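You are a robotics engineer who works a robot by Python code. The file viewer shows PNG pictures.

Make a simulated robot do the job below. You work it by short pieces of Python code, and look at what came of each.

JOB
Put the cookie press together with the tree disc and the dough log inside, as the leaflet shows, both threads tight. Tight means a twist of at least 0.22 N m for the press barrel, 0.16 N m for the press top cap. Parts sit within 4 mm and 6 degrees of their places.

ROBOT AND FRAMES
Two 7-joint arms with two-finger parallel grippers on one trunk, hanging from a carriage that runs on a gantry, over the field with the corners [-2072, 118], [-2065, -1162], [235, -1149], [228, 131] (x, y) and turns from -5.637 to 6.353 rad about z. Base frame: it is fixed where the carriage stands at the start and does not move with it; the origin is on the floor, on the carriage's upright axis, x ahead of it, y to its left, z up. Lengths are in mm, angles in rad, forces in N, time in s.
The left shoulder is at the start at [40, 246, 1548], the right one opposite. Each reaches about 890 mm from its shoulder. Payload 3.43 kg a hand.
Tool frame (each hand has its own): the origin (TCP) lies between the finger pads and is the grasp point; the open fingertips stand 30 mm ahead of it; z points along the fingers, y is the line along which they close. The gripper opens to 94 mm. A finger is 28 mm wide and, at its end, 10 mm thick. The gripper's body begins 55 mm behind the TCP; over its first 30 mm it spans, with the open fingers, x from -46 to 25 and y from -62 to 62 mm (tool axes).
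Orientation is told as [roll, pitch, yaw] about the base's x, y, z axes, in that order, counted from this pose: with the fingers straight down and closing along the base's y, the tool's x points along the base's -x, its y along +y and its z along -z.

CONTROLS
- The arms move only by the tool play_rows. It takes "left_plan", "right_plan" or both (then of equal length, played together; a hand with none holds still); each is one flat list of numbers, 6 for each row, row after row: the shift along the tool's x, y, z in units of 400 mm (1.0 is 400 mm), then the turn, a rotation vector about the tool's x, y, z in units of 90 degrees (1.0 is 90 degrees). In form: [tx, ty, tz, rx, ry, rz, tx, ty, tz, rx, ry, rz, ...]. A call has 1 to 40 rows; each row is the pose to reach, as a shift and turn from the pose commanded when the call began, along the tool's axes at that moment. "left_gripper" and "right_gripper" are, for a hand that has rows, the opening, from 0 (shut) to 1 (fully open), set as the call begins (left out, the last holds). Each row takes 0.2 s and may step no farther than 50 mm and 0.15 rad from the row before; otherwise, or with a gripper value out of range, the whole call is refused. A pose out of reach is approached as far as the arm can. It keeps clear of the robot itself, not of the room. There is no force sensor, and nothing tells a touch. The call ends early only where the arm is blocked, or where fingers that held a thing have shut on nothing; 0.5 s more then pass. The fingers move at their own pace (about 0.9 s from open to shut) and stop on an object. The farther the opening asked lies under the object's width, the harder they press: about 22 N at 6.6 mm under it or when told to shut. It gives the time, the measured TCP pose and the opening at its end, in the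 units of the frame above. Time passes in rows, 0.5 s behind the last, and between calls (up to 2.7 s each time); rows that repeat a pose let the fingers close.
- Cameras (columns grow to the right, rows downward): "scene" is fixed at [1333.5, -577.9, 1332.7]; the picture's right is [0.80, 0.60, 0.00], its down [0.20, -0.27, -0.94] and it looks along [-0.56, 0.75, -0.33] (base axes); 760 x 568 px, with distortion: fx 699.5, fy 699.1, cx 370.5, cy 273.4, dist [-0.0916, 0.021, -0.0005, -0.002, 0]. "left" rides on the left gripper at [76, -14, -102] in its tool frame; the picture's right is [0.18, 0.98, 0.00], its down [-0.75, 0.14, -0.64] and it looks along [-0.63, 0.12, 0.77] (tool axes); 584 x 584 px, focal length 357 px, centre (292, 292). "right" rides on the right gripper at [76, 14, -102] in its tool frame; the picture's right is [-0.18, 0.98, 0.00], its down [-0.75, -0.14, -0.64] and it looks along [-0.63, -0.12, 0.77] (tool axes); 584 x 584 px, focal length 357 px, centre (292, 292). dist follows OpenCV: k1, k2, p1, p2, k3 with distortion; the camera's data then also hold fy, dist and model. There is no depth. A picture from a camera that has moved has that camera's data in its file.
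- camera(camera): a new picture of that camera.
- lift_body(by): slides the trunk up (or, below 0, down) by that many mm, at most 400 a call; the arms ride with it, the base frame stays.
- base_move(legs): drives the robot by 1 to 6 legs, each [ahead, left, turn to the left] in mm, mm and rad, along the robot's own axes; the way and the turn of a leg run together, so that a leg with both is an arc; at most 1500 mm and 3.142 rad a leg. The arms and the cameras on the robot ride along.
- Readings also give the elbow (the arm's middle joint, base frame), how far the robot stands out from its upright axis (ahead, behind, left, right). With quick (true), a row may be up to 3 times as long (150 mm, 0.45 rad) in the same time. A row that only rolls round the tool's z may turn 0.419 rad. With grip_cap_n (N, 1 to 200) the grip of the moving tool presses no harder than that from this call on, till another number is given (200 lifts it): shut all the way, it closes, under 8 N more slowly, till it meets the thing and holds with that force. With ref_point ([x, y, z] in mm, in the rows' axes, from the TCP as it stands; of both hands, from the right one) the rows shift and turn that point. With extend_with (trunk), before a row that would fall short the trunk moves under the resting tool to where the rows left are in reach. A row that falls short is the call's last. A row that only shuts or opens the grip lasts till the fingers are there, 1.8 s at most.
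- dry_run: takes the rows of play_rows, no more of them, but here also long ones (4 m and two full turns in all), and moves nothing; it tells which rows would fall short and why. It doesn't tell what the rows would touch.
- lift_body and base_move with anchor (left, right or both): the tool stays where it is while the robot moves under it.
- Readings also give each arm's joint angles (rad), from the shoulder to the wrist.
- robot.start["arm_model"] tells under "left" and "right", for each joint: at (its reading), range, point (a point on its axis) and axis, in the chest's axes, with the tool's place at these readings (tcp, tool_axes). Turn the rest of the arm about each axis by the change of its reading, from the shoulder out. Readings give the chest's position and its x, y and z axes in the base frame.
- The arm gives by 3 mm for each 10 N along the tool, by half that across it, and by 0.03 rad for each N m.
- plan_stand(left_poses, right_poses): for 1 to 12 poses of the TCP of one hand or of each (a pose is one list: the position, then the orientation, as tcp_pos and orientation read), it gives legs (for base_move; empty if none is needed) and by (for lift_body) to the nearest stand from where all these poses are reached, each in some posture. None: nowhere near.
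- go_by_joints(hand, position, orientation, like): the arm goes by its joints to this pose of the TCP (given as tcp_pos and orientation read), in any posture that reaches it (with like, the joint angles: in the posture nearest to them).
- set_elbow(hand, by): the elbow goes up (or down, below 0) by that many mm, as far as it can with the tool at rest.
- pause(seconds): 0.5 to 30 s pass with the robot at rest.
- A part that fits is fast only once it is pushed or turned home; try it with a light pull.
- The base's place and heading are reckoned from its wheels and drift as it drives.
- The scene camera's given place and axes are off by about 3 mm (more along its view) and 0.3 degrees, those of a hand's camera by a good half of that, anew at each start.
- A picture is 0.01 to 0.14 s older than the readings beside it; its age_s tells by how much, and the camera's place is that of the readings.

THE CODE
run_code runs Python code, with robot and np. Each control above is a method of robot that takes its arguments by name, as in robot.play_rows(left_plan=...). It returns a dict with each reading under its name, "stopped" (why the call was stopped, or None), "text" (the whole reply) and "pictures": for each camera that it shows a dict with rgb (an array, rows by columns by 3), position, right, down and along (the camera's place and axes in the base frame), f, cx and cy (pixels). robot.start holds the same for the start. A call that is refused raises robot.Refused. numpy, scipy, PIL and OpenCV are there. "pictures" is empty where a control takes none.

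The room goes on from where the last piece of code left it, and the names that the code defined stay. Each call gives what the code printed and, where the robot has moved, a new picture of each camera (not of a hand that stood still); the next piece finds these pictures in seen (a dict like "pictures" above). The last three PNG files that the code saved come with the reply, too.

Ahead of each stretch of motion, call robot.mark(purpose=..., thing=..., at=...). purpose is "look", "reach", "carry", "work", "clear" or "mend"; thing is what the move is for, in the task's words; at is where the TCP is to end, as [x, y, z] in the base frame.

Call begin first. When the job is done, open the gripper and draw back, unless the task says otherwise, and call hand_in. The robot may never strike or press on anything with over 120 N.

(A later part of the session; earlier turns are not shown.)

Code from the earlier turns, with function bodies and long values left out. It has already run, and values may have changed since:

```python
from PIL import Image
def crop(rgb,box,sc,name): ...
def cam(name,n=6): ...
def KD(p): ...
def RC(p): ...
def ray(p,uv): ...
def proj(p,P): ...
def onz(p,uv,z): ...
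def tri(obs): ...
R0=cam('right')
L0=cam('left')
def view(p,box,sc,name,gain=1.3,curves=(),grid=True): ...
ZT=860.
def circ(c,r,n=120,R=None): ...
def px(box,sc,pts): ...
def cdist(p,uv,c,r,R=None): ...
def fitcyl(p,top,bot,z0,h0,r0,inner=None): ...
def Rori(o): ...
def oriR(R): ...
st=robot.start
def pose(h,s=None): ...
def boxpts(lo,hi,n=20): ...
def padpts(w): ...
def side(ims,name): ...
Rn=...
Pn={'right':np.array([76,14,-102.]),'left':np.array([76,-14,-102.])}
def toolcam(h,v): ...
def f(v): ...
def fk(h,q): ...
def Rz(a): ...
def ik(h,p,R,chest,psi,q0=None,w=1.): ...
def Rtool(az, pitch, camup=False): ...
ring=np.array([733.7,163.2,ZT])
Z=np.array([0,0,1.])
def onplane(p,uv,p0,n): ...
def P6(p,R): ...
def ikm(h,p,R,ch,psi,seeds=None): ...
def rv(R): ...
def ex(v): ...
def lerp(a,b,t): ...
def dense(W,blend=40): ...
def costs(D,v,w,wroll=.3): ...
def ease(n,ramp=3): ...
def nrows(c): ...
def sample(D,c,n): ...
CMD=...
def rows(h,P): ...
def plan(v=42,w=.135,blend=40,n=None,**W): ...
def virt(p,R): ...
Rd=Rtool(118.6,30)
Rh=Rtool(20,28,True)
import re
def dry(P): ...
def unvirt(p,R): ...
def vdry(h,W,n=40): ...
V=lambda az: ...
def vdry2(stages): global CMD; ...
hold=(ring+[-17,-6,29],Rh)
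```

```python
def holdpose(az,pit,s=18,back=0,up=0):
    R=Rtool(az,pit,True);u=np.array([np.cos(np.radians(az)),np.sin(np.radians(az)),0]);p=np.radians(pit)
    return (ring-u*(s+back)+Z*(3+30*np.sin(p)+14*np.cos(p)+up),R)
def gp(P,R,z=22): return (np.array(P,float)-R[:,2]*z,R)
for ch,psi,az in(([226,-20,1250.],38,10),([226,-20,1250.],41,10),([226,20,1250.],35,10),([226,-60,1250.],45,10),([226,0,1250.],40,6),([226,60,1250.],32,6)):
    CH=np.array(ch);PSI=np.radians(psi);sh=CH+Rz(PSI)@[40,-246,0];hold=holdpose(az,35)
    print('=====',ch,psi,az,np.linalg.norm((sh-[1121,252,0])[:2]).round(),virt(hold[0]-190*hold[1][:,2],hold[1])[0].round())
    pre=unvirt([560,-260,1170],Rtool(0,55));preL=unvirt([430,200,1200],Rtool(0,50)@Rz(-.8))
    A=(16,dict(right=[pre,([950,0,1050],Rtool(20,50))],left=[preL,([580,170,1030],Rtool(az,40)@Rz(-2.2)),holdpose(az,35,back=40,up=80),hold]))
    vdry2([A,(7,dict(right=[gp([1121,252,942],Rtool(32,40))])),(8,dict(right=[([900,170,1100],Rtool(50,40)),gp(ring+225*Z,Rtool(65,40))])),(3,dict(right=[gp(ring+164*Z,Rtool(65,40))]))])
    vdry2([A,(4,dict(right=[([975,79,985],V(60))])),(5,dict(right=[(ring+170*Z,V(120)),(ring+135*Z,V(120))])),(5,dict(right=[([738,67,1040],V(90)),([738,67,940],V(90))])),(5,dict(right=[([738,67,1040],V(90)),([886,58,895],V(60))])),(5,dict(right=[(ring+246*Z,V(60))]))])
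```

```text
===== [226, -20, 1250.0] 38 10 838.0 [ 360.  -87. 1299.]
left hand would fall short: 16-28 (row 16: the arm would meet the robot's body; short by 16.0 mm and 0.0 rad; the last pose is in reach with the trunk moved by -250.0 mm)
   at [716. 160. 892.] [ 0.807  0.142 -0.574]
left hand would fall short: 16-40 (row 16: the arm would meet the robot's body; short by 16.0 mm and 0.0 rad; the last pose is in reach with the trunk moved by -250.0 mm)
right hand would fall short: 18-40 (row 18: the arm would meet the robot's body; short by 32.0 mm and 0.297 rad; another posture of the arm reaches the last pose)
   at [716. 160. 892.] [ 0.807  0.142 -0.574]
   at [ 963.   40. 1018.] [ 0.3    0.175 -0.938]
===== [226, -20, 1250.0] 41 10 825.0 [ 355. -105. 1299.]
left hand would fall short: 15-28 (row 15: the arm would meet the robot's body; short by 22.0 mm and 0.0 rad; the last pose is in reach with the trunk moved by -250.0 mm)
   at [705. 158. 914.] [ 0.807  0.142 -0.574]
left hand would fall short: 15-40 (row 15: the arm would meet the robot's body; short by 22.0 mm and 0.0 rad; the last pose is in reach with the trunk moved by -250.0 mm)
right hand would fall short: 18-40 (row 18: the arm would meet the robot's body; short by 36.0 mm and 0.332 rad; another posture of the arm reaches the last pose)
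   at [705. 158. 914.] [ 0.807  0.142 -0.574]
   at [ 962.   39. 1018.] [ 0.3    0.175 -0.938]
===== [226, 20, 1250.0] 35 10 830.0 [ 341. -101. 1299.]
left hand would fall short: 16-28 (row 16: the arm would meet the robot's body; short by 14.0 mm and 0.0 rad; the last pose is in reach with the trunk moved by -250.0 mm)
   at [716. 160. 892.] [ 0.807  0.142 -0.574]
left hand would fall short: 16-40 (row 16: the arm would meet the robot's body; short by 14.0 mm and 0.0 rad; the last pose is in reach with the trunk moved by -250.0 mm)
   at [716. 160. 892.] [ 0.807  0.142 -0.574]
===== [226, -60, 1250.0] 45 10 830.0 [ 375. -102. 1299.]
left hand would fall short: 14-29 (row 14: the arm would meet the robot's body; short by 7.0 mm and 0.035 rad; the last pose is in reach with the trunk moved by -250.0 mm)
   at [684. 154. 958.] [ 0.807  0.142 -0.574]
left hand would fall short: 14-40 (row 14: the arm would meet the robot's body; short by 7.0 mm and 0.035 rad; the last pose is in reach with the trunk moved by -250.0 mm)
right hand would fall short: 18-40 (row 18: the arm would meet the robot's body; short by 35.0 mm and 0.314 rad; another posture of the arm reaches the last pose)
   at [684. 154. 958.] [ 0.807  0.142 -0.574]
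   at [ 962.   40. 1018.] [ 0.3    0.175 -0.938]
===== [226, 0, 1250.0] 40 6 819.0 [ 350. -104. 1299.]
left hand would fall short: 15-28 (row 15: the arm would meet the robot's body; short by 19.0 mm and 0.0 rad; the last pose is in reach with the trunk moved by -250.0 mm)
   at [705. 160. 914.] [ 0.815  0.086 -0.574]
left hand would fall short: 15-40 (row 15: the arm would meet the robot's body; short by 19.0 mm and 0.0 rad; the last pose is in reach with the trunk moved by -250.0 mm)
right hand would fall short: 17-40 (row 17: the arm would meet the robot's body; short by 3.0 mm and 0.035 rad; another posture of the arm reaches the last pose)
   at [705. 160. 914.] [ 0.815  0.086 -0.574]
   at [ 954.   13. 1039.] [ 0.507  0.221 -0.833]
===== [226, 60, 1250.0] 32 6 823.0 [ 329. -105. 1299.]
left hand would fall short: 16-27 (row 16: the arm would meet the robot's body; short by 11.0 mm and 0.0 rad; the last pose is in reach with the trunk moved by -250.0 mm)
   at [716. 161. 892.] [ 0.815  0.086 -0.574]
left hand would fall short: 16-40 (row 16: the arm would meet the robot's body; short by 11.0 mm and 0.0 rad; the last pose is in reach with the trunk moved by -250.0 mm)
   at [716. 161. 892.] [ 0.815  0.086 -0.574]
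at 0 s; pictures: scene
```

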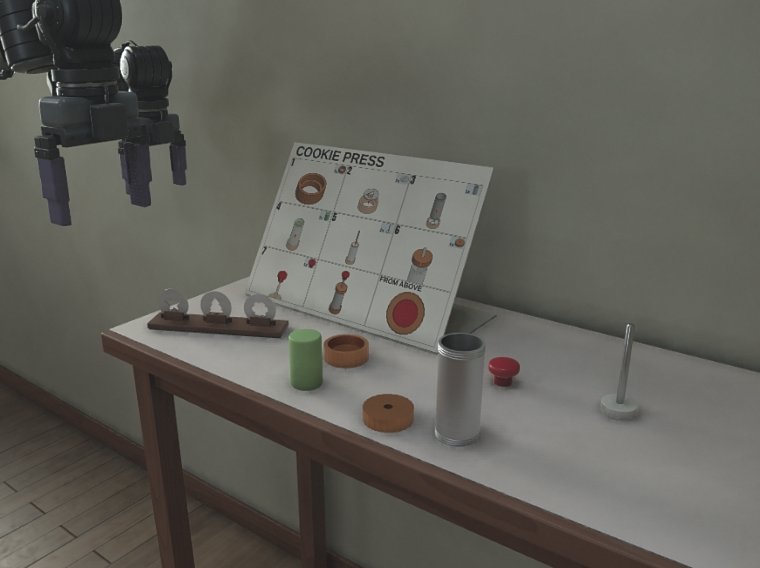

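```python
for ch,psi,az in(([226,-40,1270.],45,-8),([226,-20,1270.],42,-8),([226,-60,1260.],46,-8),([226,0,1270.],40,-6),([226,-30,1250.],42,-4),([226,-20,1300.],45,-10)):
    CH=np.array(ch);PSI=np.radians(psi);sh=CH+Rz(PSI)@[40,-246,0];hold=holdpose(az,35)
    print('=====',ch,psi,az,np.linalg.norm((sh-[1121,252,0])[:2]).round(),virt(hold[0]-190*hold[1][:,2],hold[1])[0].round())
    pre=unvirt([560,-260,1170],Rtool(0,55));preL=unvirt([430,200,1200],Rtool(0,50)@Rz(-.8))
    A=(16,dict(right=[pre,([950,0,1050],Rtool(15,50))],left=[preL,([580,200,1030],Rtool(az,40)@Rz(-2.2)),holdpose(az,35,back=40,up=80),hold]))
    vdry2([A,(7,dict(right=[gp([1121,252,942],Rtool(32,40))])),(8,dict(right=[([900,170,1100],Rtool(40,40)),gp(ring+225*Z,Rtool(65,40))])),(3,dict(right=[gp(ring+164*Z,Rtool(65,40))]))])
    vdry2([A,(4,dict(right=[([975,60,1000],Rtool(0,75)),([975,79,985],V(20))])),(5,dict(right=[(ring+170*Z,V(120)),(ring+135*Z,V(120))])),(5,dict(right=[([738,67,1040],V(90)),([738,67,940],V(90))])),(5,dict(right=[([738,67,1040],V(90)),([886,58,895],V(60))])),(5,dict(right=[(ring+246*Z,V(60))]))])
```

```text
===== [226, -40, 1270.0] 45 -8 819.0 [ 398.  -77. 1279.]
left hand would fall short: 10-34 (row 10: the arm would meet the robot's body; short by 56.0 mm and 0.227 rad; the last pose is in reach with the trunk moved by -250.0 mm)
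   at [ 587.  198. 1026.] [ 0.762 -0.11  -0.638]
left hand would fall short: 10-40 (row 10: the arm would meet the robot's body; short by 56.0 mm and 0.227 rad; the last pose is in reach with the trunk moved by -250.0 mm)
right hand would fall short: 20-40 (row 20: the arm would meet the robot's body; short by 4.0 mm and 0.07 rad; another posture of the arm reaches the last pose)
   at [ 587.  198. 1026.] [ 0.762 -0.11  -0.638]
   at [975.  79. 985.] [ 0.  0. -1.]
===== [226, -20, 1270.0] 42 -8 821.0 [ 388.  -71. 1279.]
left hand would fall short: 10-34 (row 10: the arm would meet the robot's body; short by 35.0 mm and 0.157 rad; the last pose is in reach with the trunk moved by -250.0 mm)
   at [ 586.  198. 1026.] [ 0.762 -0.11  -0.639]
left hand would fall short: 10-40 (row 10: the arm would meet the robot's body; short by 35.0 mm and 0.157 rad; the last pose is in reach with the trunk moved by -250.0 mm)
right hand would fall short: 20-40 (row 20: the arm would meet the robot's body; short by 4.0 mm and 0.07 rad; another posture of the arm reaches the last pose)
   at [ 586.  198. 1026.] [ 0.762 -0.11  -0.639]
   at [975.  79. 985.] [-0. -0. -1.]
===== [226, -60, 1260.0] 46 -8 826.0 [ 411.  -70. 1289.]
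left hand would fall short: 10-34 (row 10: the arm would meet the robot's body; short by 55.0 mm and 0.227 rad; the last pose is in reach with the trunk moved by -250.0 mm)
   at [ 587.  198. 1026.] [ 0.762 -0.11  -0.638]
left hand would fall short: 10-40 (row 10: the arm would meet the robot's body; short by 55.0 mm and 0.227 rad; the last pose is in reach with the trunk moved by -250.0 mm)
right hand would fall short: 20-40 (row 20: the arm would meet the robot's body; short by 3.0 mm and 0.07 rad; another posture of the arm reaches the last pose)
   at [ 587.  198. 1026.] [ 0.762 -0.11  -0.638]
   at [975.  79. 985.] [ 0.  0. -1.]
===== [226, 0, 1270.0] 40 -6 819.0 [ 373.  -76. 1279.]
left hand would fall short: 10-34 (row 10: the arm would meet the robot's body; short by 13.0 mm and 0.052 rad; the last pose is in reach with the trunk moved by -250.0 mm)
   at [ 586.  198. 1026.] [ 0.765 -0.083 -0.639]
left hand would fall short: 10-40 (row 10: the arm would meet the robot's body; short by 13.0 mm and 0.052 rad; the last pose is in reach with the trunk moved by -250.0 mm)
right hand would fall short: 20-40 (row 20: the arm would meet the robot's body; short by 4.0 mm and 0.07 rad; another posture of the arm reaches the last pose)
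   at [ 586.  198. 1026.] [ 0.765 -0.083 -0.639]
   at [975.  79. 985.] [-0.  0. -1.]
===== [226, -30, 1250.0] 42 -4 826.0 [ 386.  -71. 1299.]
left hand would fall short: 10-34 (row 10: the arm would meet the robot's body; short by 18.0 mm and 0.07 rad; the last pose is in reach with the trunk moved by -250.0 mm)
   at [ 586.  198. 1026.] [ 0.767 -0.056 -0.639]
left hand would fall short: 10-40 (row 10: the arm would meet the robot's body; short by 18.0 mm and 0.07 rad; the last pose is in reach with the trunk moved by -250.0 mm)
right hand would fall short: 20-40 (row 20: the arm would meet the robot's body; short by 6.0 mm and 0.122 rad; another posture of the arm reaches the last pose)
   at [ 586.  198. 1026.] [ 0.767 -0.056 -0.639]
   at [975.  79. 985.] [-0. -0. -1.]
===== [226, -20, 1300.0] 45 -10 809.0 [ 389.  -87. 1249.]
left hand would fall short: 9-34 (row 9: the arm would meet the robot's body; short by 24.0 mm and 0.07 rad; the last pose is in reach with the trunk moved by -300.0 mm)
   at [ 546.  240. 1016.] [ 0.703 -0.045 -0.71 ]
left hand would fall short: 9-40 (row 9: the arm would meet the robot's body; short by 24.0 mm and 0.07 rad; the last pose is in reach with the trunk moved by -300.0 mm)
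right hand would fall short: 21-40 (row 21: the arm would meet the robot's body; short by 29.0 mm and 0.192 rad; another posture of the arm reaches the last pose)
   at [ 546.  240. 1016.] [ 0.703 -0.045 -0.71 ]
   at [947.  89. 990.] [ 0.  0. -1.]
at 0 s; pictures: scene
```

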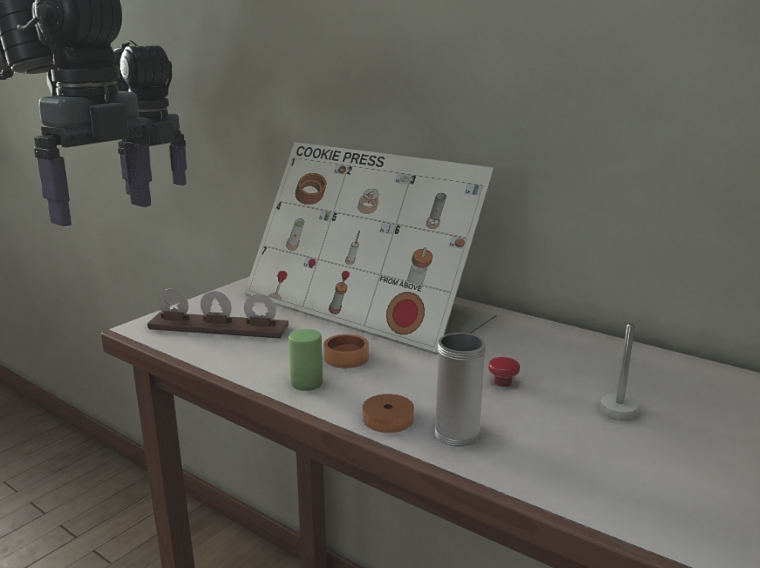

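```python
for ch,psi,az,pit in(([226,10,1300.],47,20,28),([226,-20,1300.],45,20,28),([226,-20,1300.],45,15,30),([226,-40,1300.],48,15,30),([226,0,1330.],48,10,33),([226,0,1280.],42,15,30)):
    CH=np.array(ch);PSI=np.radians(psi);sh=CH+Rz(PSI)@[40,-246,0];hold=holdpose(az,pit)
    print('=====',ch,psi,az,np.linalg.norm((sh-[1121,252,0])[:2]).round(),virt(hold[0]-190*hold[1][:,2],hold[1])[0].round())
    pre=unvirt([560,-260,1170],Rtool(0,55));preL=unvirt([450,220,1170],Rtool(0,45)@Rz(.6))
    A=(16,dict(right=[pre,([750,-150,1050],Rtool(70,50)),([950,0,1080],Rtool(40,60))],left=[preL,([560,200,1030],Rtool(az+10,35)@Rz(2.2)),holdpose(az,pit,back=40,up=80),hold]))
    vdry2([A,(7,dict(right=[gp([1121,252,942],Rtool(32,45))])),(8,dict(right=[([900,170,1100],Rtool(40,45)),gp(ring+225*Z,Rtool(70,45))])),(3,dict(right=[gp(ring+164*Z,Rtool(70,45))]))])
    vdry2([A,(4,dict(right=[([975,60,1000],Rtool(-10,70)),([975,79,985],V(20))])),(5,dict(right=[(ring+170*Z,V(120)),(ring+135*Z,V(120))])),(5,dict(right=[([738,67,1040],V(90)),([738,67,940],V(90))])),(5,dict(right=[([738,67,1040],V(90)),([886,58,895],V(60))])),(5,dict(right=[(ring+246*Z,V(60))]))])
```

```text
===== [226, 10, 1300.0] 47 20 786.0 [ 293. -182. 1227.]
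left hand would fall short: 13-13 (row 13: the arm would meet the robot's body; short by 35.0 mm and 5.201 rad; the last pose is in reach with the trunk moved by -250.0 mm)
right hand would fall short: 21-25 (row 21: joint 1, 2 at its end (1 is at the shoulder); short by 25.0 mm and 0.017 rad; another posture of the arm reaches the last pose)
   at [643. 160. 988.] [ 0.799  0.351 -0.488]
   at [1076.  195.  982.] [ 0.559  0.368 -0.743]
left hand would fall short: 13-14 (row 13: the arm would meet the robot's body; short by 35.0 mm and 5.201 rad; the last pose is in reach with the trunk moved by -250.0 mm)
   at [643. 160. 988.] [ 0.799  0.351 -0.488]
===== [226, -20, 1300.0] 45 20 809.0 [ 320. -151. 1227.]
left hand would fall short: 13-13 (row 13: the arm would meet the robot's body; short by 34.0 mm and 5.166 rad; the last pose is in reach with the trunk moved by -300.0 mm)
right hand would fall short: 21-26 (row 21: joint 1, 2 at its end (1 is at the shoulder); short by 52.0 mm and 0.052 rad; another posture of the arm reaches the last pose)
   at [644. 160. 987.] [ 0.8    0.35  -0.488]
   at [1076.  195.  982.] [ 0.559  0.368 -0.743]
left hand would fall short: 13-13 (row 13: the arm would meet the robot's body; short by 34.0 mm and 5.166 rad; the last pose is in reach with the trunk moved by -300.0 mm)
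right hand would fall short: 20-21,35-35 (row 20: joint 1, 2 at its end (1 is at the shoulder); short by 5.0 mm and 0.087 rad; another posture of the arm reaches the last pose)
   at [644. 160. 987.] [ 0.8    0.35  -0.488]
   at [975.  79. 985.] [ 0.  0. -1.]
===== [226, -20, 1300.0] 45 15 809.0 [ 330. -138. 1233.]
left hand would fall short: 13-13 (row 13: the arm would meet the robot's body; short by 34.0 mm and 5.027 rad; the last pose is in reach with the trunk moved by -300.0 mm)
right hand would fall short: 21-26 (row 21: joint 1, 2 at its end (1 is at the shoulder); short by 53.0 mm and 0.052 rad; another posture of the arm reaches the last pose)
   at [642. 164. 988.] [ 0.816  0.274 -0.51 ]
   at [1076.  195.  982.] [ 0.559  0.368 -0.743]
left hand would fall short: 13-13 (row 13: the arm would meet the robot's body; short by 34.0 mm and 5.027 rad; the last pose is in reach with the trunk moved by -300.0 mm)
right hand would fall short: 20-21,35-35 (row 20: joint 1, 2 at its end (1 is at the shoulder); short by 5.0 mm and 0.087 rad; another posture of the arm reaches the last pose)
   at [642. 164. 988.] [ 0.816  0.274 -0.51 ]
   at [975.  79. 985.] [ 0.  0. -1.]
===== [226, -40, 1300.0] 48 15 807.0 [ 338. -142. 1233.]
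left hand would fall short: 13-13 (row 13: the arm would meet the robot's body; short by 33.0 mm and 4.922 rad; the last pose is in reach with the trunk moved by -300.0 mm)
right hand would fall short: 21-26 (row 21: joint 1, 2 at its end (1 is at the shoulder); short by 47.0 mm and 0.052 rad; another posture of the arm reaches the last pose)
   at [641. 164. 989.] [ 0.815  0.274 -0.51 ]
   at [1076.  195.  982.] [ 0.559  0.368 -0.743]
left hand would fall short: 13-13 (row 13: the arm would meet the robot's body; short by 33.0 mm and 4.922 rad; the last pose is in reach with the trunk moved by -300.0 mm)
right hand would fall short: 35-35 (row 35: joint 1, 2 at its end (1 is at the shoulder); short by 6.0 mm and 0.017 rad; another posture of the arm reaches the last pose)
   at [641. 164. 989.] [ 0.815  0.274 -0.51 ]
   at [886.  58. 895.] [ 0.  0. -1.]
===== [226, 0, 1330.0] 48 10 787.0 [ 321. -159. 1213.]
left hand would fall short: 13-13 (row 13: the arm would meet the robot's body; short by 37.0 mm and 5.585 rad; another posture of the arm reaches the last pose)
right hand would fall short: 21-25 (row 21: joint 1, 2 at its end (1 is at the shoulder); short by 48.0 mm and 0.052 rad; another posture of the arm reaches the last pose)
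   at [639. 168. 990.] [ 0.818  0.194 -0.541]
   at [1076.  195.  982.] [ 0.559  0.368 -0.743]
left hand would fall short: 13-13 (row 13: the arm would meet the robot's body; short by 37.0 mm and 5.585 rad; another posture of the arm reaches the last pose)
right hand would fall short: 35-35 (row 35: joint 1, 2 at its end (1 is at the shoulder); short by 16.0 mm and 0.035 rad; another posture of the arm reaches the last pose)
   at [639. 168. 990.] [ 0.818  0.194 -0.541]
   at [886.  58. 895.] [ 0.  0. -1.]
===== [226, 0, 1280.0] 42 15 811.0 [ 324. -136. 1253.]
left hand would fall short: 13-13 (row 13: the arm would meet the robot's body; short by 34.0 mm and 5.149 rad; the last pose is in reach with the trunk moved by -250.0 mm)
right hand would fall short: 21-26 (row 21: joint 1, 2 at its end (1 is at the shoulder); short by 47.0 mm and 0.052 rad; another posture of the arm reaches the last pose)
   at [642. 164. 988.] [ 0.816  0.273 -0.509]
   at [1076.  195.  982.] [ 0.559  0.368 -0.743]
left hand would fall short: 13-13 (row 13: the arm would meet the robot's body; short by 34.0 mm and 5.149 rad; the last pose is in reach with the trunk moved by -250.0 mm)
right hand would fall short: 20-21 (row 20: joint 1, 2 at its end (1 is at the shoulder); short by 4.0 mm and 0.087 rad; another posture of the arm reaches the last pose)
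   at [642. 164. 988.] [ 0.816  0.273 -0.509]
   at [975.  79. 985.] [ 0.  0. -1.]
at 0 s; pictures: scene
```

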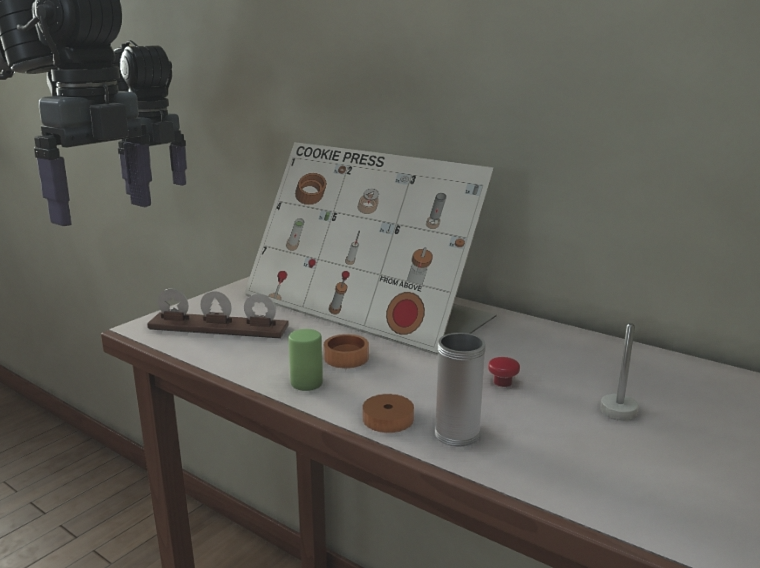

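```python
def rows(h,P):
    p0,R0_=CMD[h];o=[];last=np.zeros(3)
    for p,R in P:
        r=rv(R0_.T@R);a=np.linalg.norm(r)
        if a>1e-9:
            r=min([r*(1+k*2*np.pi/a) for k in(-1,0,1)],key=lambda x:np.linalg.norm(x-last))
        last=r;o+=list(R0_.T@(p-p0)/400)+list(r/(np.pi/2))
    return [float(x) for x in o]
for ch,psi,az,pit in(([226,0,1340.],46,15,30),([226,0,1450.],46,15,30),([226,30,1380.],50,10,33),([226,-20,1300.],45,15,30)):
    CH=np.array(ch);PSI=np.radians(psi);sh=CH+Rz(PSI)@[40,-246,0];hold=holdpose(az,pit)
    print('=====',ch,psi,az,np.linalg.norm((sh-[1121,252,0])[:2]).round(),virt(hold[0]-190*hold[1][:,2],hold[1])[0].round())
    pre=unvirt([560,-260,1170],Rtool(0,55));preL=unvirt([450,220,1170],Rtool(0,45)@Rz(.6))
    A=(16,dict(right=[pre,([950,0,1080],Rtool(20,50))],left=[preL,([560,200,1030],Rtool(az+10,35)@Rz(2.2)),holdpose(az,pit,back=40,up=80),hold]))
    vdry2([A,(5,dict(right=[gp([1121,252,942],Rtool(32,45))])),(5,dict(right=[([900,170,1100],Rtool(40,45)),gp(ring+225*Z,Rtool(60,45))])),(2,dict(right=[gp(ring+164*Z,Rtool(60,45))])),(7,dict(right=[([700,80,1100],Rtool(60,45)),([870,50,1000],Rtool(20,75)),([886,58,895],V(30))])),(5,dict(right=[([886,58,1000],V(30)),(ring+246*Z,V(30))]))])
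    P=vdry('right',[pre,([503,104,960],Rd),(ring+[0,0,55],Rtool(70,120)),([975,79,1050],V(30)),([975,79,985],V(30)),(ring+170*Z,V(60)),(ring+130*Z,V(60)),([738,67,940],V(60)),(ring+222*Z,V(60)),([950,100,1100],Rtool(32,60)),gp([1121,252,942],Rtool(32,45))])
```

```text
===== [226, 0, 1340.0] 46 15 795.0 [ 314. -158. 1193.]
right hand would fall short: 30-30 (row 30: joint 4, 5 at its end (1 is at the shoulder); short by 19.0 mm and 0.0 rad; another posture of the arm reaches the last pose)
   at [ 703.   82. 1097.] [ 0.355  0.607 -0.711]
every row is in reach
===== [226, 0, 1450.0] 46 15 795.0 [ 314. -158. 1083.]
right hand would fall short: 20-21 (row 20: the arm is stretched; short by 6.0 mm and 0.0 rad; another posture of the arm reaches the last pose)
   at [1090.  217.  971.] [ 0.602  0.358 -0.714]
right hand would fall short: 39-40 (row 39: the arm is stretched; short by 19.0 mm and 0.017 rad; the last pose is in reach with the trunk moved by -100.0 mm)
   at [1094.  231.  970.] [ 0.586  0.366 -0.723]
===== [226, 30, 1380.0] 50 10 765.0 [ 293. -189. 1163.]
right hand would fall short: 30-30 (row 30: joint 4, 5 at its end (1 is at the shoulder); short by 22.0 mm and 0.0 rad; another posture of the arm reaches the last pose)
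   at [ 703.   82. 1097.] [ 0.355  0.607 -0.711]
every row is in reach
===== [226, -20, 1300.0] 45 15 809.0 [ 330. -138. 1233.]
right hand would fall short: 30-30 (row 30: joint 4, 5 at its end (1 is at the shoulder); short by 20.0 mm and 0.0 rad; another posture of the arm reaches the last pose)
   at [ 703.   82. 1097.] [ 0.355  0.607 -0.711]
every row is in reach
at 0 s; pictures: scene
```

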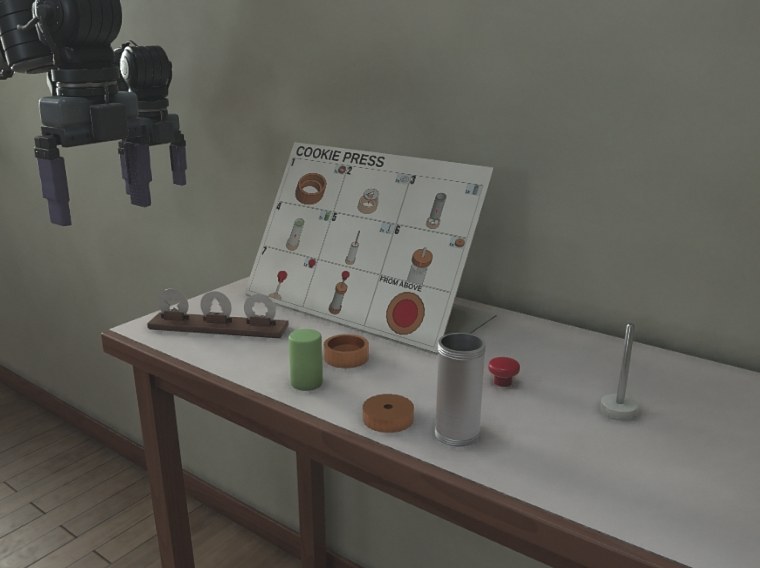

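```python
CH=np.array([223,5,1340.]);PSI=np.radians(47)
D0=np.array([491.5,122.4,897.])
Rd=Rtool(118.6,30)
preD=gp(D0,Rd,25+90);print(preD[0],virt(*preD)[0])
print('wall',onz(L0,(366,190),0),onz(L0,(415,20),0))
for mid in(([540,-215,1150],Rtool(5,60)),([500,-200,1155],Rtool(10,55))):
    P=plan(blend=120,right=[mid,virt(*preD)]);print(len(P['right']),dry(P))
LOG=[]
def show(s):
    global st
    st=s
    if s['stopped']:print('STOPPED',s['stopped'],s['text'])
    for h in('left','right'):
        p,R=pose(h,s)
        print(h,p,'err',(p-CMD[h][0]).round(1),rv(R@CMD[h][1].T).round(3),'w',s[h+'_grip_width'],'q',np.round(s[h+'_joint angles'],2),'elb',np.round(s[h+'_elbow']))
    print('t',s['clock'],'chest',s['chest position']);LOG.append((dict(CMD),s))
def play(P,lg=None,rg=None,**kw):
    a={h+'_plan':rows(h,x) for h,x in P.items()}
    if lg is not None:a['left_gripper']=lg/94
    if rg is not None:a['right_gripper']=rg/94
    s=robot.play_rows(**a,**kw)
    for h in P:CMD[h]=P[h][-1]
    show(s);return s
def mark(purpose,thing,at): robot.mark(purpose=purpose,thing=thing,at=[float(x) for x in at])
```

```text
[539.174  34.959 954.5  ] [ 237.541 -210.803 1162.5  ]
wall [654.028 521.666   0.   ] [177.14  499.674   0.   ]
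15 every row is in reach
15 every row is in reach
at 0 s; pictures: scene
```

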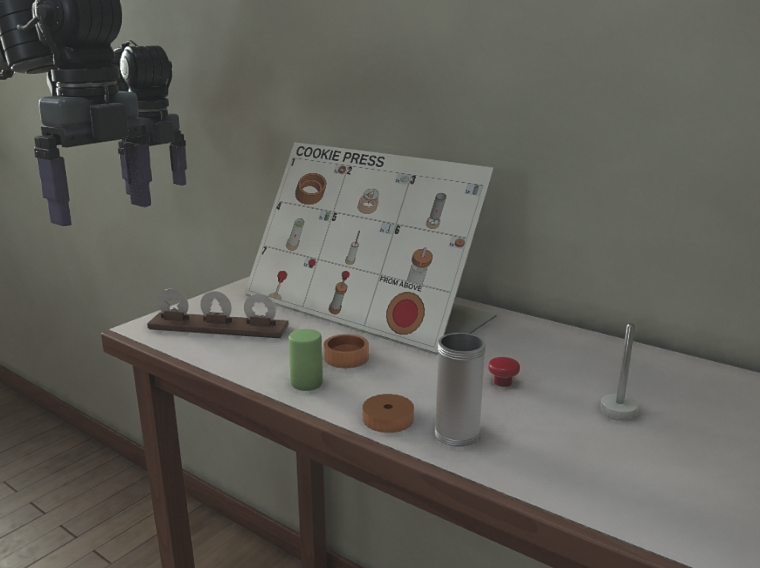

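```python
mark('reach','tree disc',gp(D0,Rd,25)[0])
P=plan(blend=120,right=[([500,-200,1155],Rtool(10,55)),virt(*preD)])
play(P,rg=63)
th=PSI;Vm=np.array([[np.sin(th),-(1-np.cos(th))],[1-np.cos(th),np.sin(th)]])/th
al=np.linalg.solve(Vm,[222,5]);print(al)
if not st['stopped']:
    R1=cam('right');S1=cam('scene');st1=st
    s=robot.base_move(legs=[[float(al[0]),float(al[1]),float(th)]]);print(s['text']);st=s
```

```text
left [ 259.8  186.6 1080.9] err [-0.5 -0.1 -0.1] [-0.    -0.001 -0.001] w 93.8 q [-0.47  0.15 -0.26  2.25  0.07 -1.76  0.23] elb [ -84.  291. 1234.]
right [ 237.1 -210.8 1161.3] err [-0.4  0.  -1.2] [-0.003 -0.001 -0.003] w 62.9 q [-0.72  0.57  0.36  2.25 -1.21  0.08  0.28] elb [-119. -438. 1321.]
t 4.5 chest [0.3, 1.1, 1547.5]
[211.46  -86.337]
clock: 7.2
left_tcp_pos: [261.5, 324.4, 1080.9]
left_orientation: [0.0, -0.001, 0.823]
left_grip_width: 93.8
left_joint angles: [-0.469, 0.152, -0.262, 2.248, 0.068, -1.758, 0.234]
left_elbow: [-47.7, 138.7, 1238.9]
right_tcp_pos: [537.9, 38.4, 1162.9]
right_orientation: [-0.002, -1.045, 2.071]
right_grip_width: 62.9
right_joint angles: [-0.716, 0.572, 0.356, 2.246, -1.211, 0.075, 0.281]
right_elbow: [462.8, -378.3, 1313.8]
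trunk travel left (down, up): [-781.0, 0.0]
robot x, y, heading: [221.2, 5.9, 0.829]
stands out: [307.0, 187.0, 352.0, 513.0]
chest position: [222.7, 5.4, 1547.8]
chest axes: [[0.6778, 0.7353, 0.0], [-0.7353, 0.6778, -0.0001], [0.0, 0.0001, 1.0]]
at 7 s; pictures: scene, right, left
```

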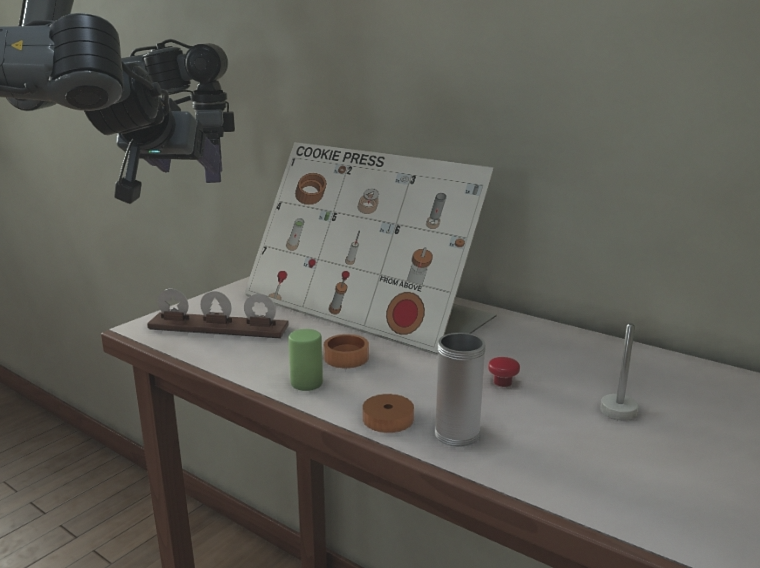

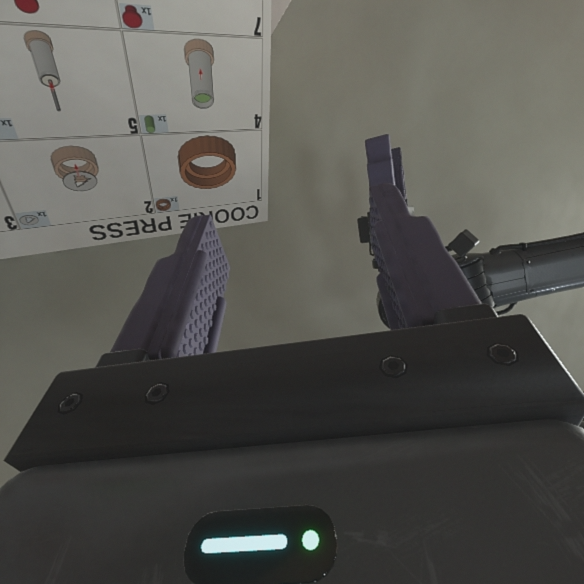

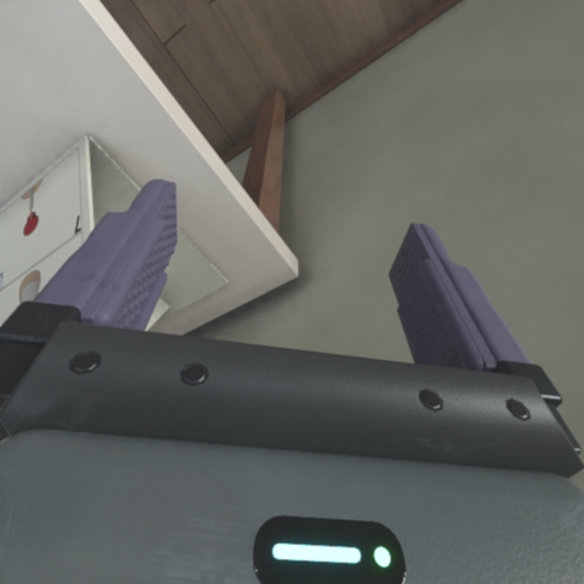

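```python
st2=st
S2=cam('scene',10);R2=cam('right');L2=cam('left')
p,R=pose('right')
Rc=Rn['right']
cb=(boxpts([-12,-12,-24],[12,12,0],8)@Rc+Pn['right'])@R.T+p
view(S2,(70,90,200,220),8,'a.png',2.4,[proj(S2,cb)+[4.5,0],proj(S2,[Pn['right']@R.T+p])+[4.5,0]])
Image.fromarray(np.clip(R2['rgb'][:270,:290][::-1,::-1]*1.9,0,255).astype(np.uint8)).resize((1160,1080),Image.BICUBIC).save('b.png')
view(S1,(0,0,260,240),4,'c.png',2.2)
```

```text
at 7 s; pictures: a.png, b.png, c.png
```

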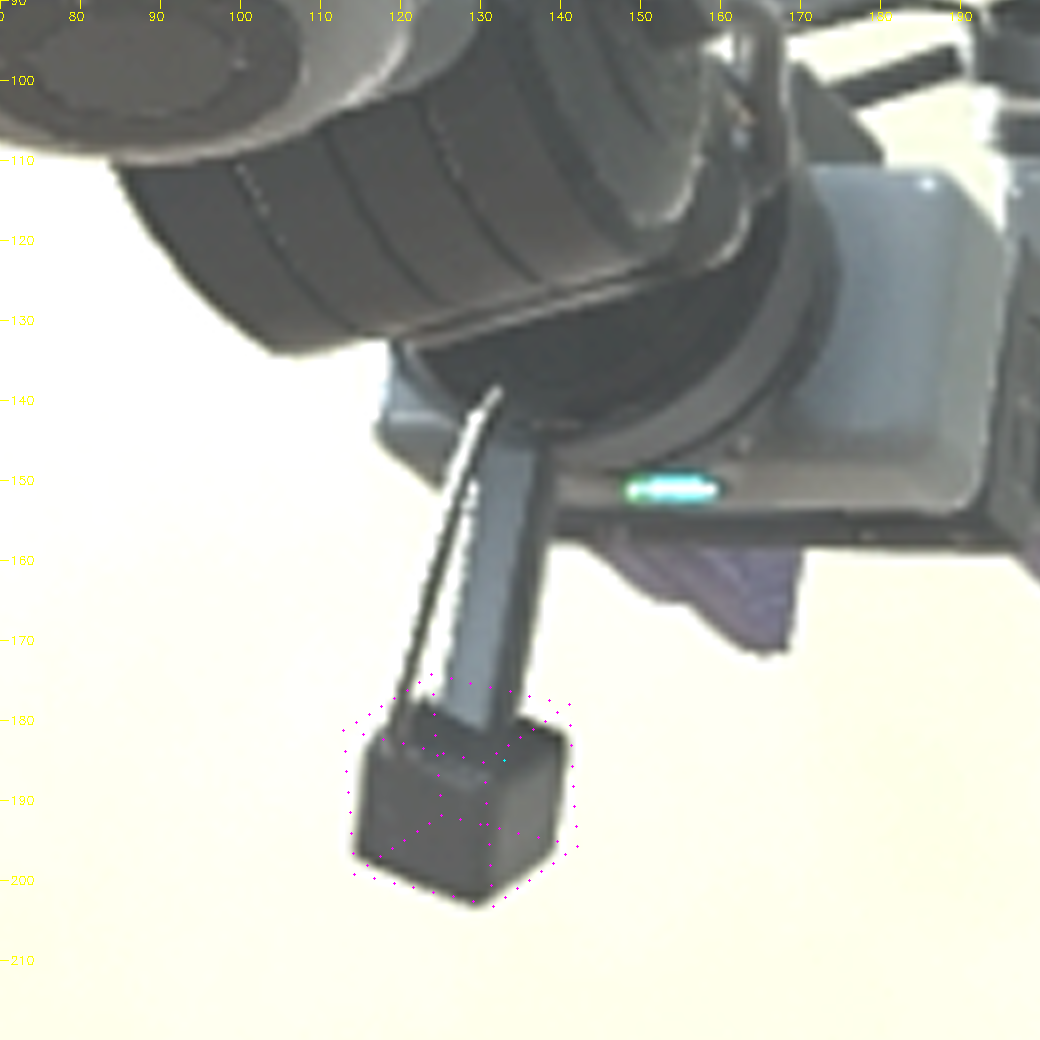

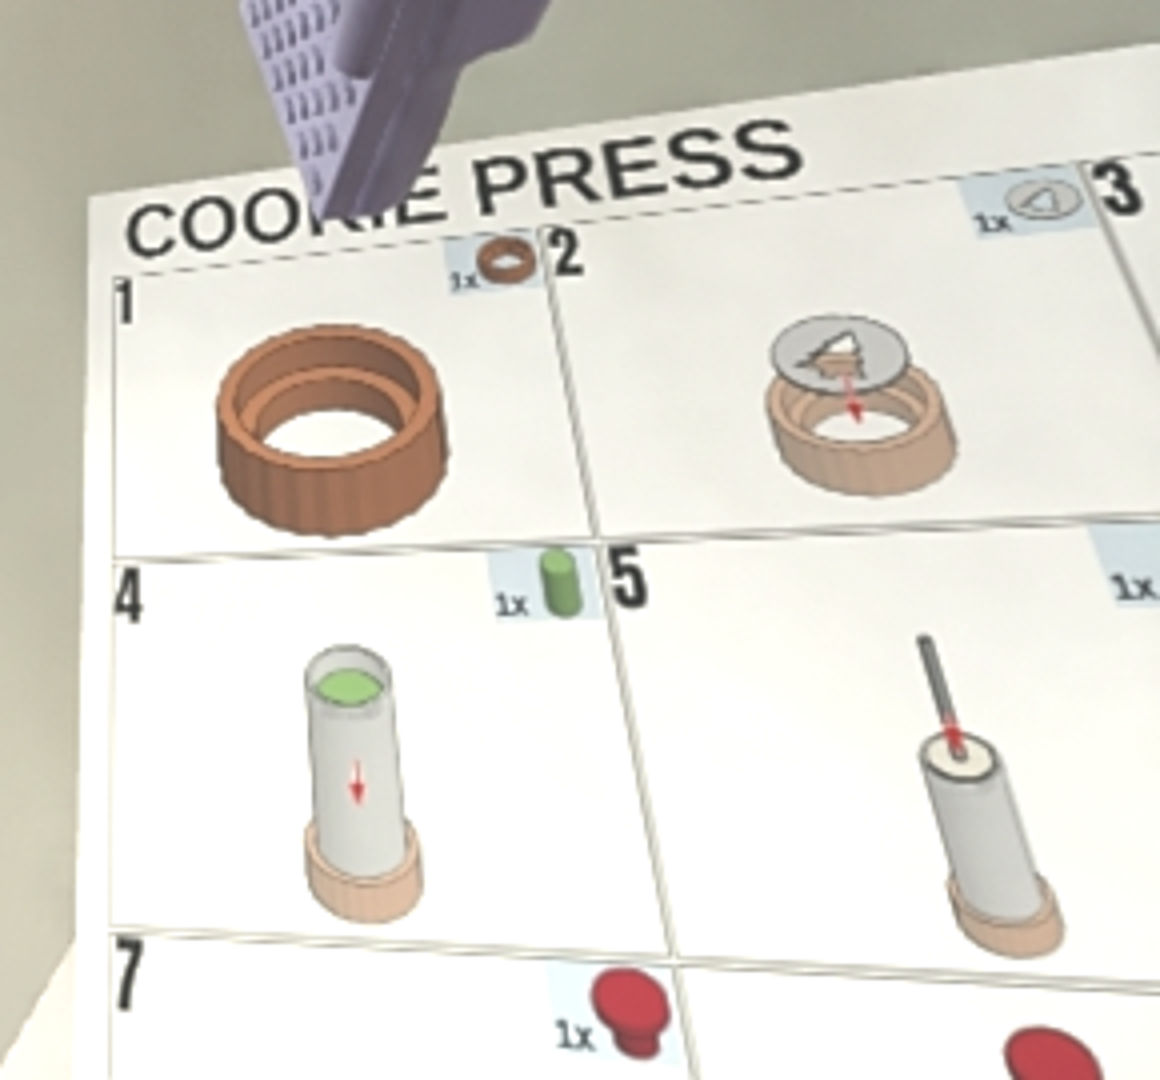

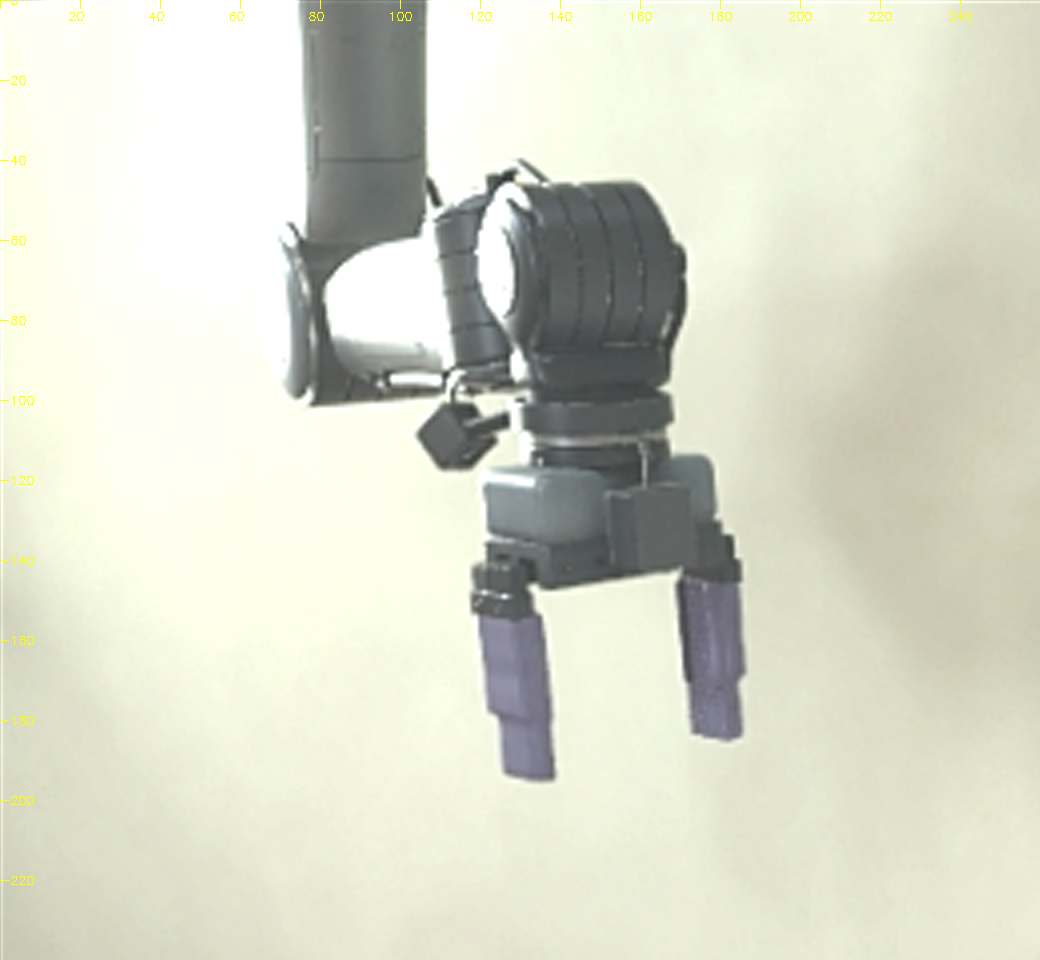

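```python
e=onz(L2,[(298,276),(77,0),(87,135)],ZT);print(e)
if e[:2,0].min()>338:
    s=robot.lift_body(by=-208);print(s['text']);st=s;st3=s
```

```text
[[346.07  472.027 860.   ]
 [350.397 181.783 860.   ]
 [420.643 244.345 860.   ]]
clock: 10.4
left_tcp_pos: [262.9, 324.3, 873.4]
left_orientation: [0.0, -0.001, 0.823]
left_grip_width: 93.8
left_joint angles: [-0.469, 0.15, -0.262, 2.248, 0.066, -1.759, 0.236]
left_elbow: [-47.8, 139.5, 1029.0]
right_tcp_pos: [537.0, 37.9, 954.1]
right_orientation: [-0.002, -1.045, 2.073]
right_grip_width: 62.9
right_joint angles: [-0.716, 0.572, 0.354, 2.244, -1.211, 0.075, 0.281]
right_elbow: [464.3, -380.1, 1110.0]
trunk travel left (down, up): [-573.0, 208.0]
robot x, y, heading: [221.5, 6.0, 0.83]
stands out: [307.0, 187.0, 352.0, 513.0]
chest position: [223.7, 6.6, 1342.3]
chest axes: [[0.6775, 0.7355, 0.0], [-0.7355, 0.6775, 0.0], [0.0, 0.0, 1.0]]
at 10 s; pictures: scene, right, left
```

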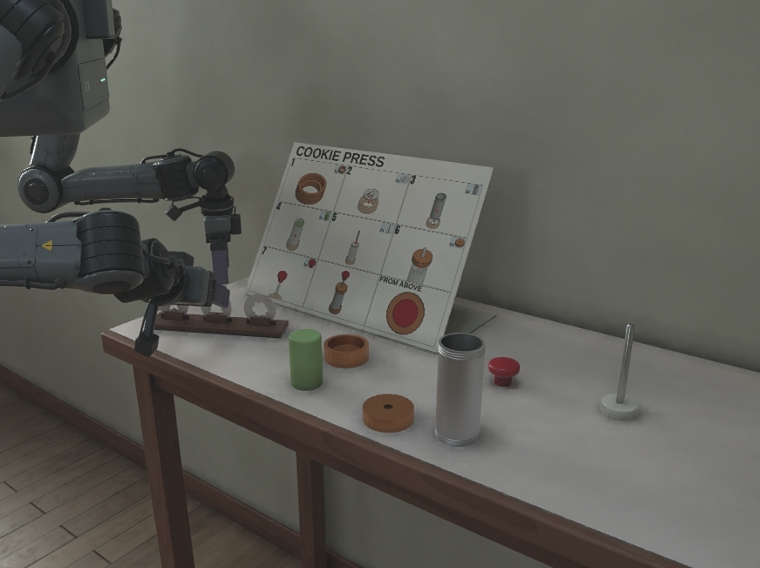

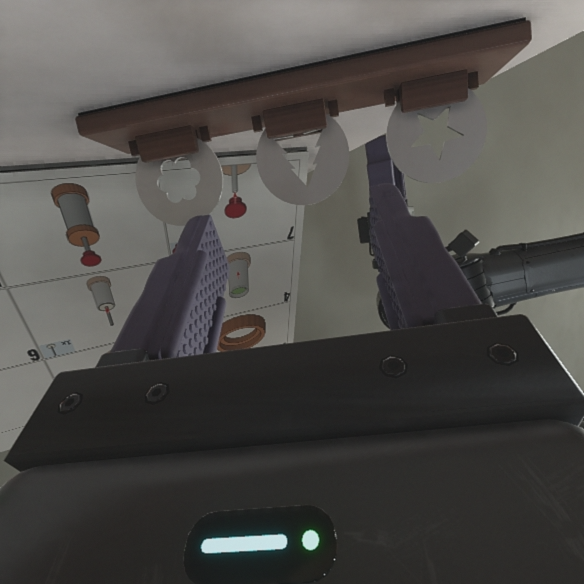

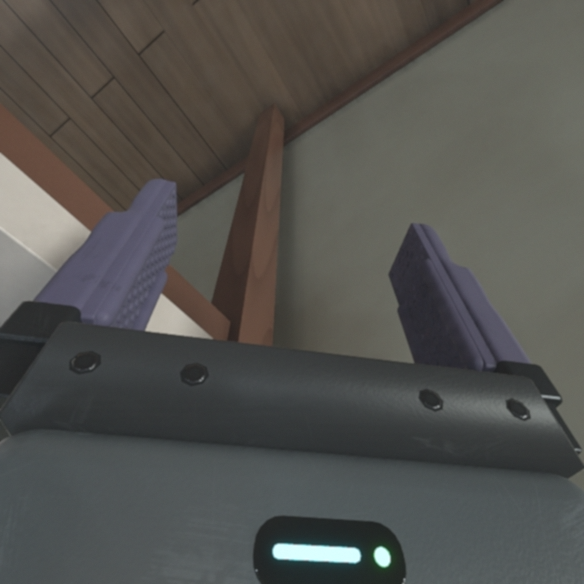

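```python
for h in CMD:
    p,R=CMD[h];CMD[h]=(Rz(.8245)@p+[222.4,5.7,-208],Rz(.8245)@R)
show(st)
S3=cam('scene',10);R3=cam('right',10);L3=cam('left')
for h,P,s in(('right',R0,robot.start),('right',R1,st1),('right',R2,st2),('right',R3,st3),('left',L0,robot.start),('left',L2,st2),('left',L3,st3)):
    p,R=pose(h,s); print(h,R.T@(P['position']-p),rv((RC(P)@R).T@Rn[h]))
    P['h']=h;P['tool']=(p,R);P['raw']=(P['position'].copy(),RC(P))
view(R3,(120,60,500,240),3.4,'a.png',2.0)
view(R3,(240,85,370,220),8,'b.png',2.0)
```

```text
left [262.9 324.3 873.4] err [0.9 0.7 0.4] [ 0.001 -0.001 -0.001] w 93.8 q [-0.47  0.15 -0.26  2.25  0.07 -1.76  0.24] elb [ -48.  140. 1029.]
right [537.   37.9 954.1] err [-1.4  0.9 -0.4] [-0.001 -0.002 -0.003] w 62.9 q [-0.72  0.57  0.35  2.24 -1.21  0.08  0.28] elb [ 464. -380. 1110.]
t 10.4 chest [223.7, 6.6, 1342.3]
right [  76.288   15.079 -103.009] [ 0.001 -0.002  0.001]
right [  74.746   14.193 -102.767] [ 0.002 -0.001 -0.001]
right [  75.811   14.055 -101.185] [-0.003  0.002 -0.002]
right [  75.3     12.862 -102.494] [-0.001  0.001 -0.002]
left [  75.382  -13.675 -104.375] [ 0.003  0.002 -0.001]
left [  76.242  -14.889 -102.676] [-0.001  0.001 -0.002]
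left [  76.973  -13.658 -104.077] [-0.     0.003 -0.003]
at 10 s; pictures: a.png, b.png
```

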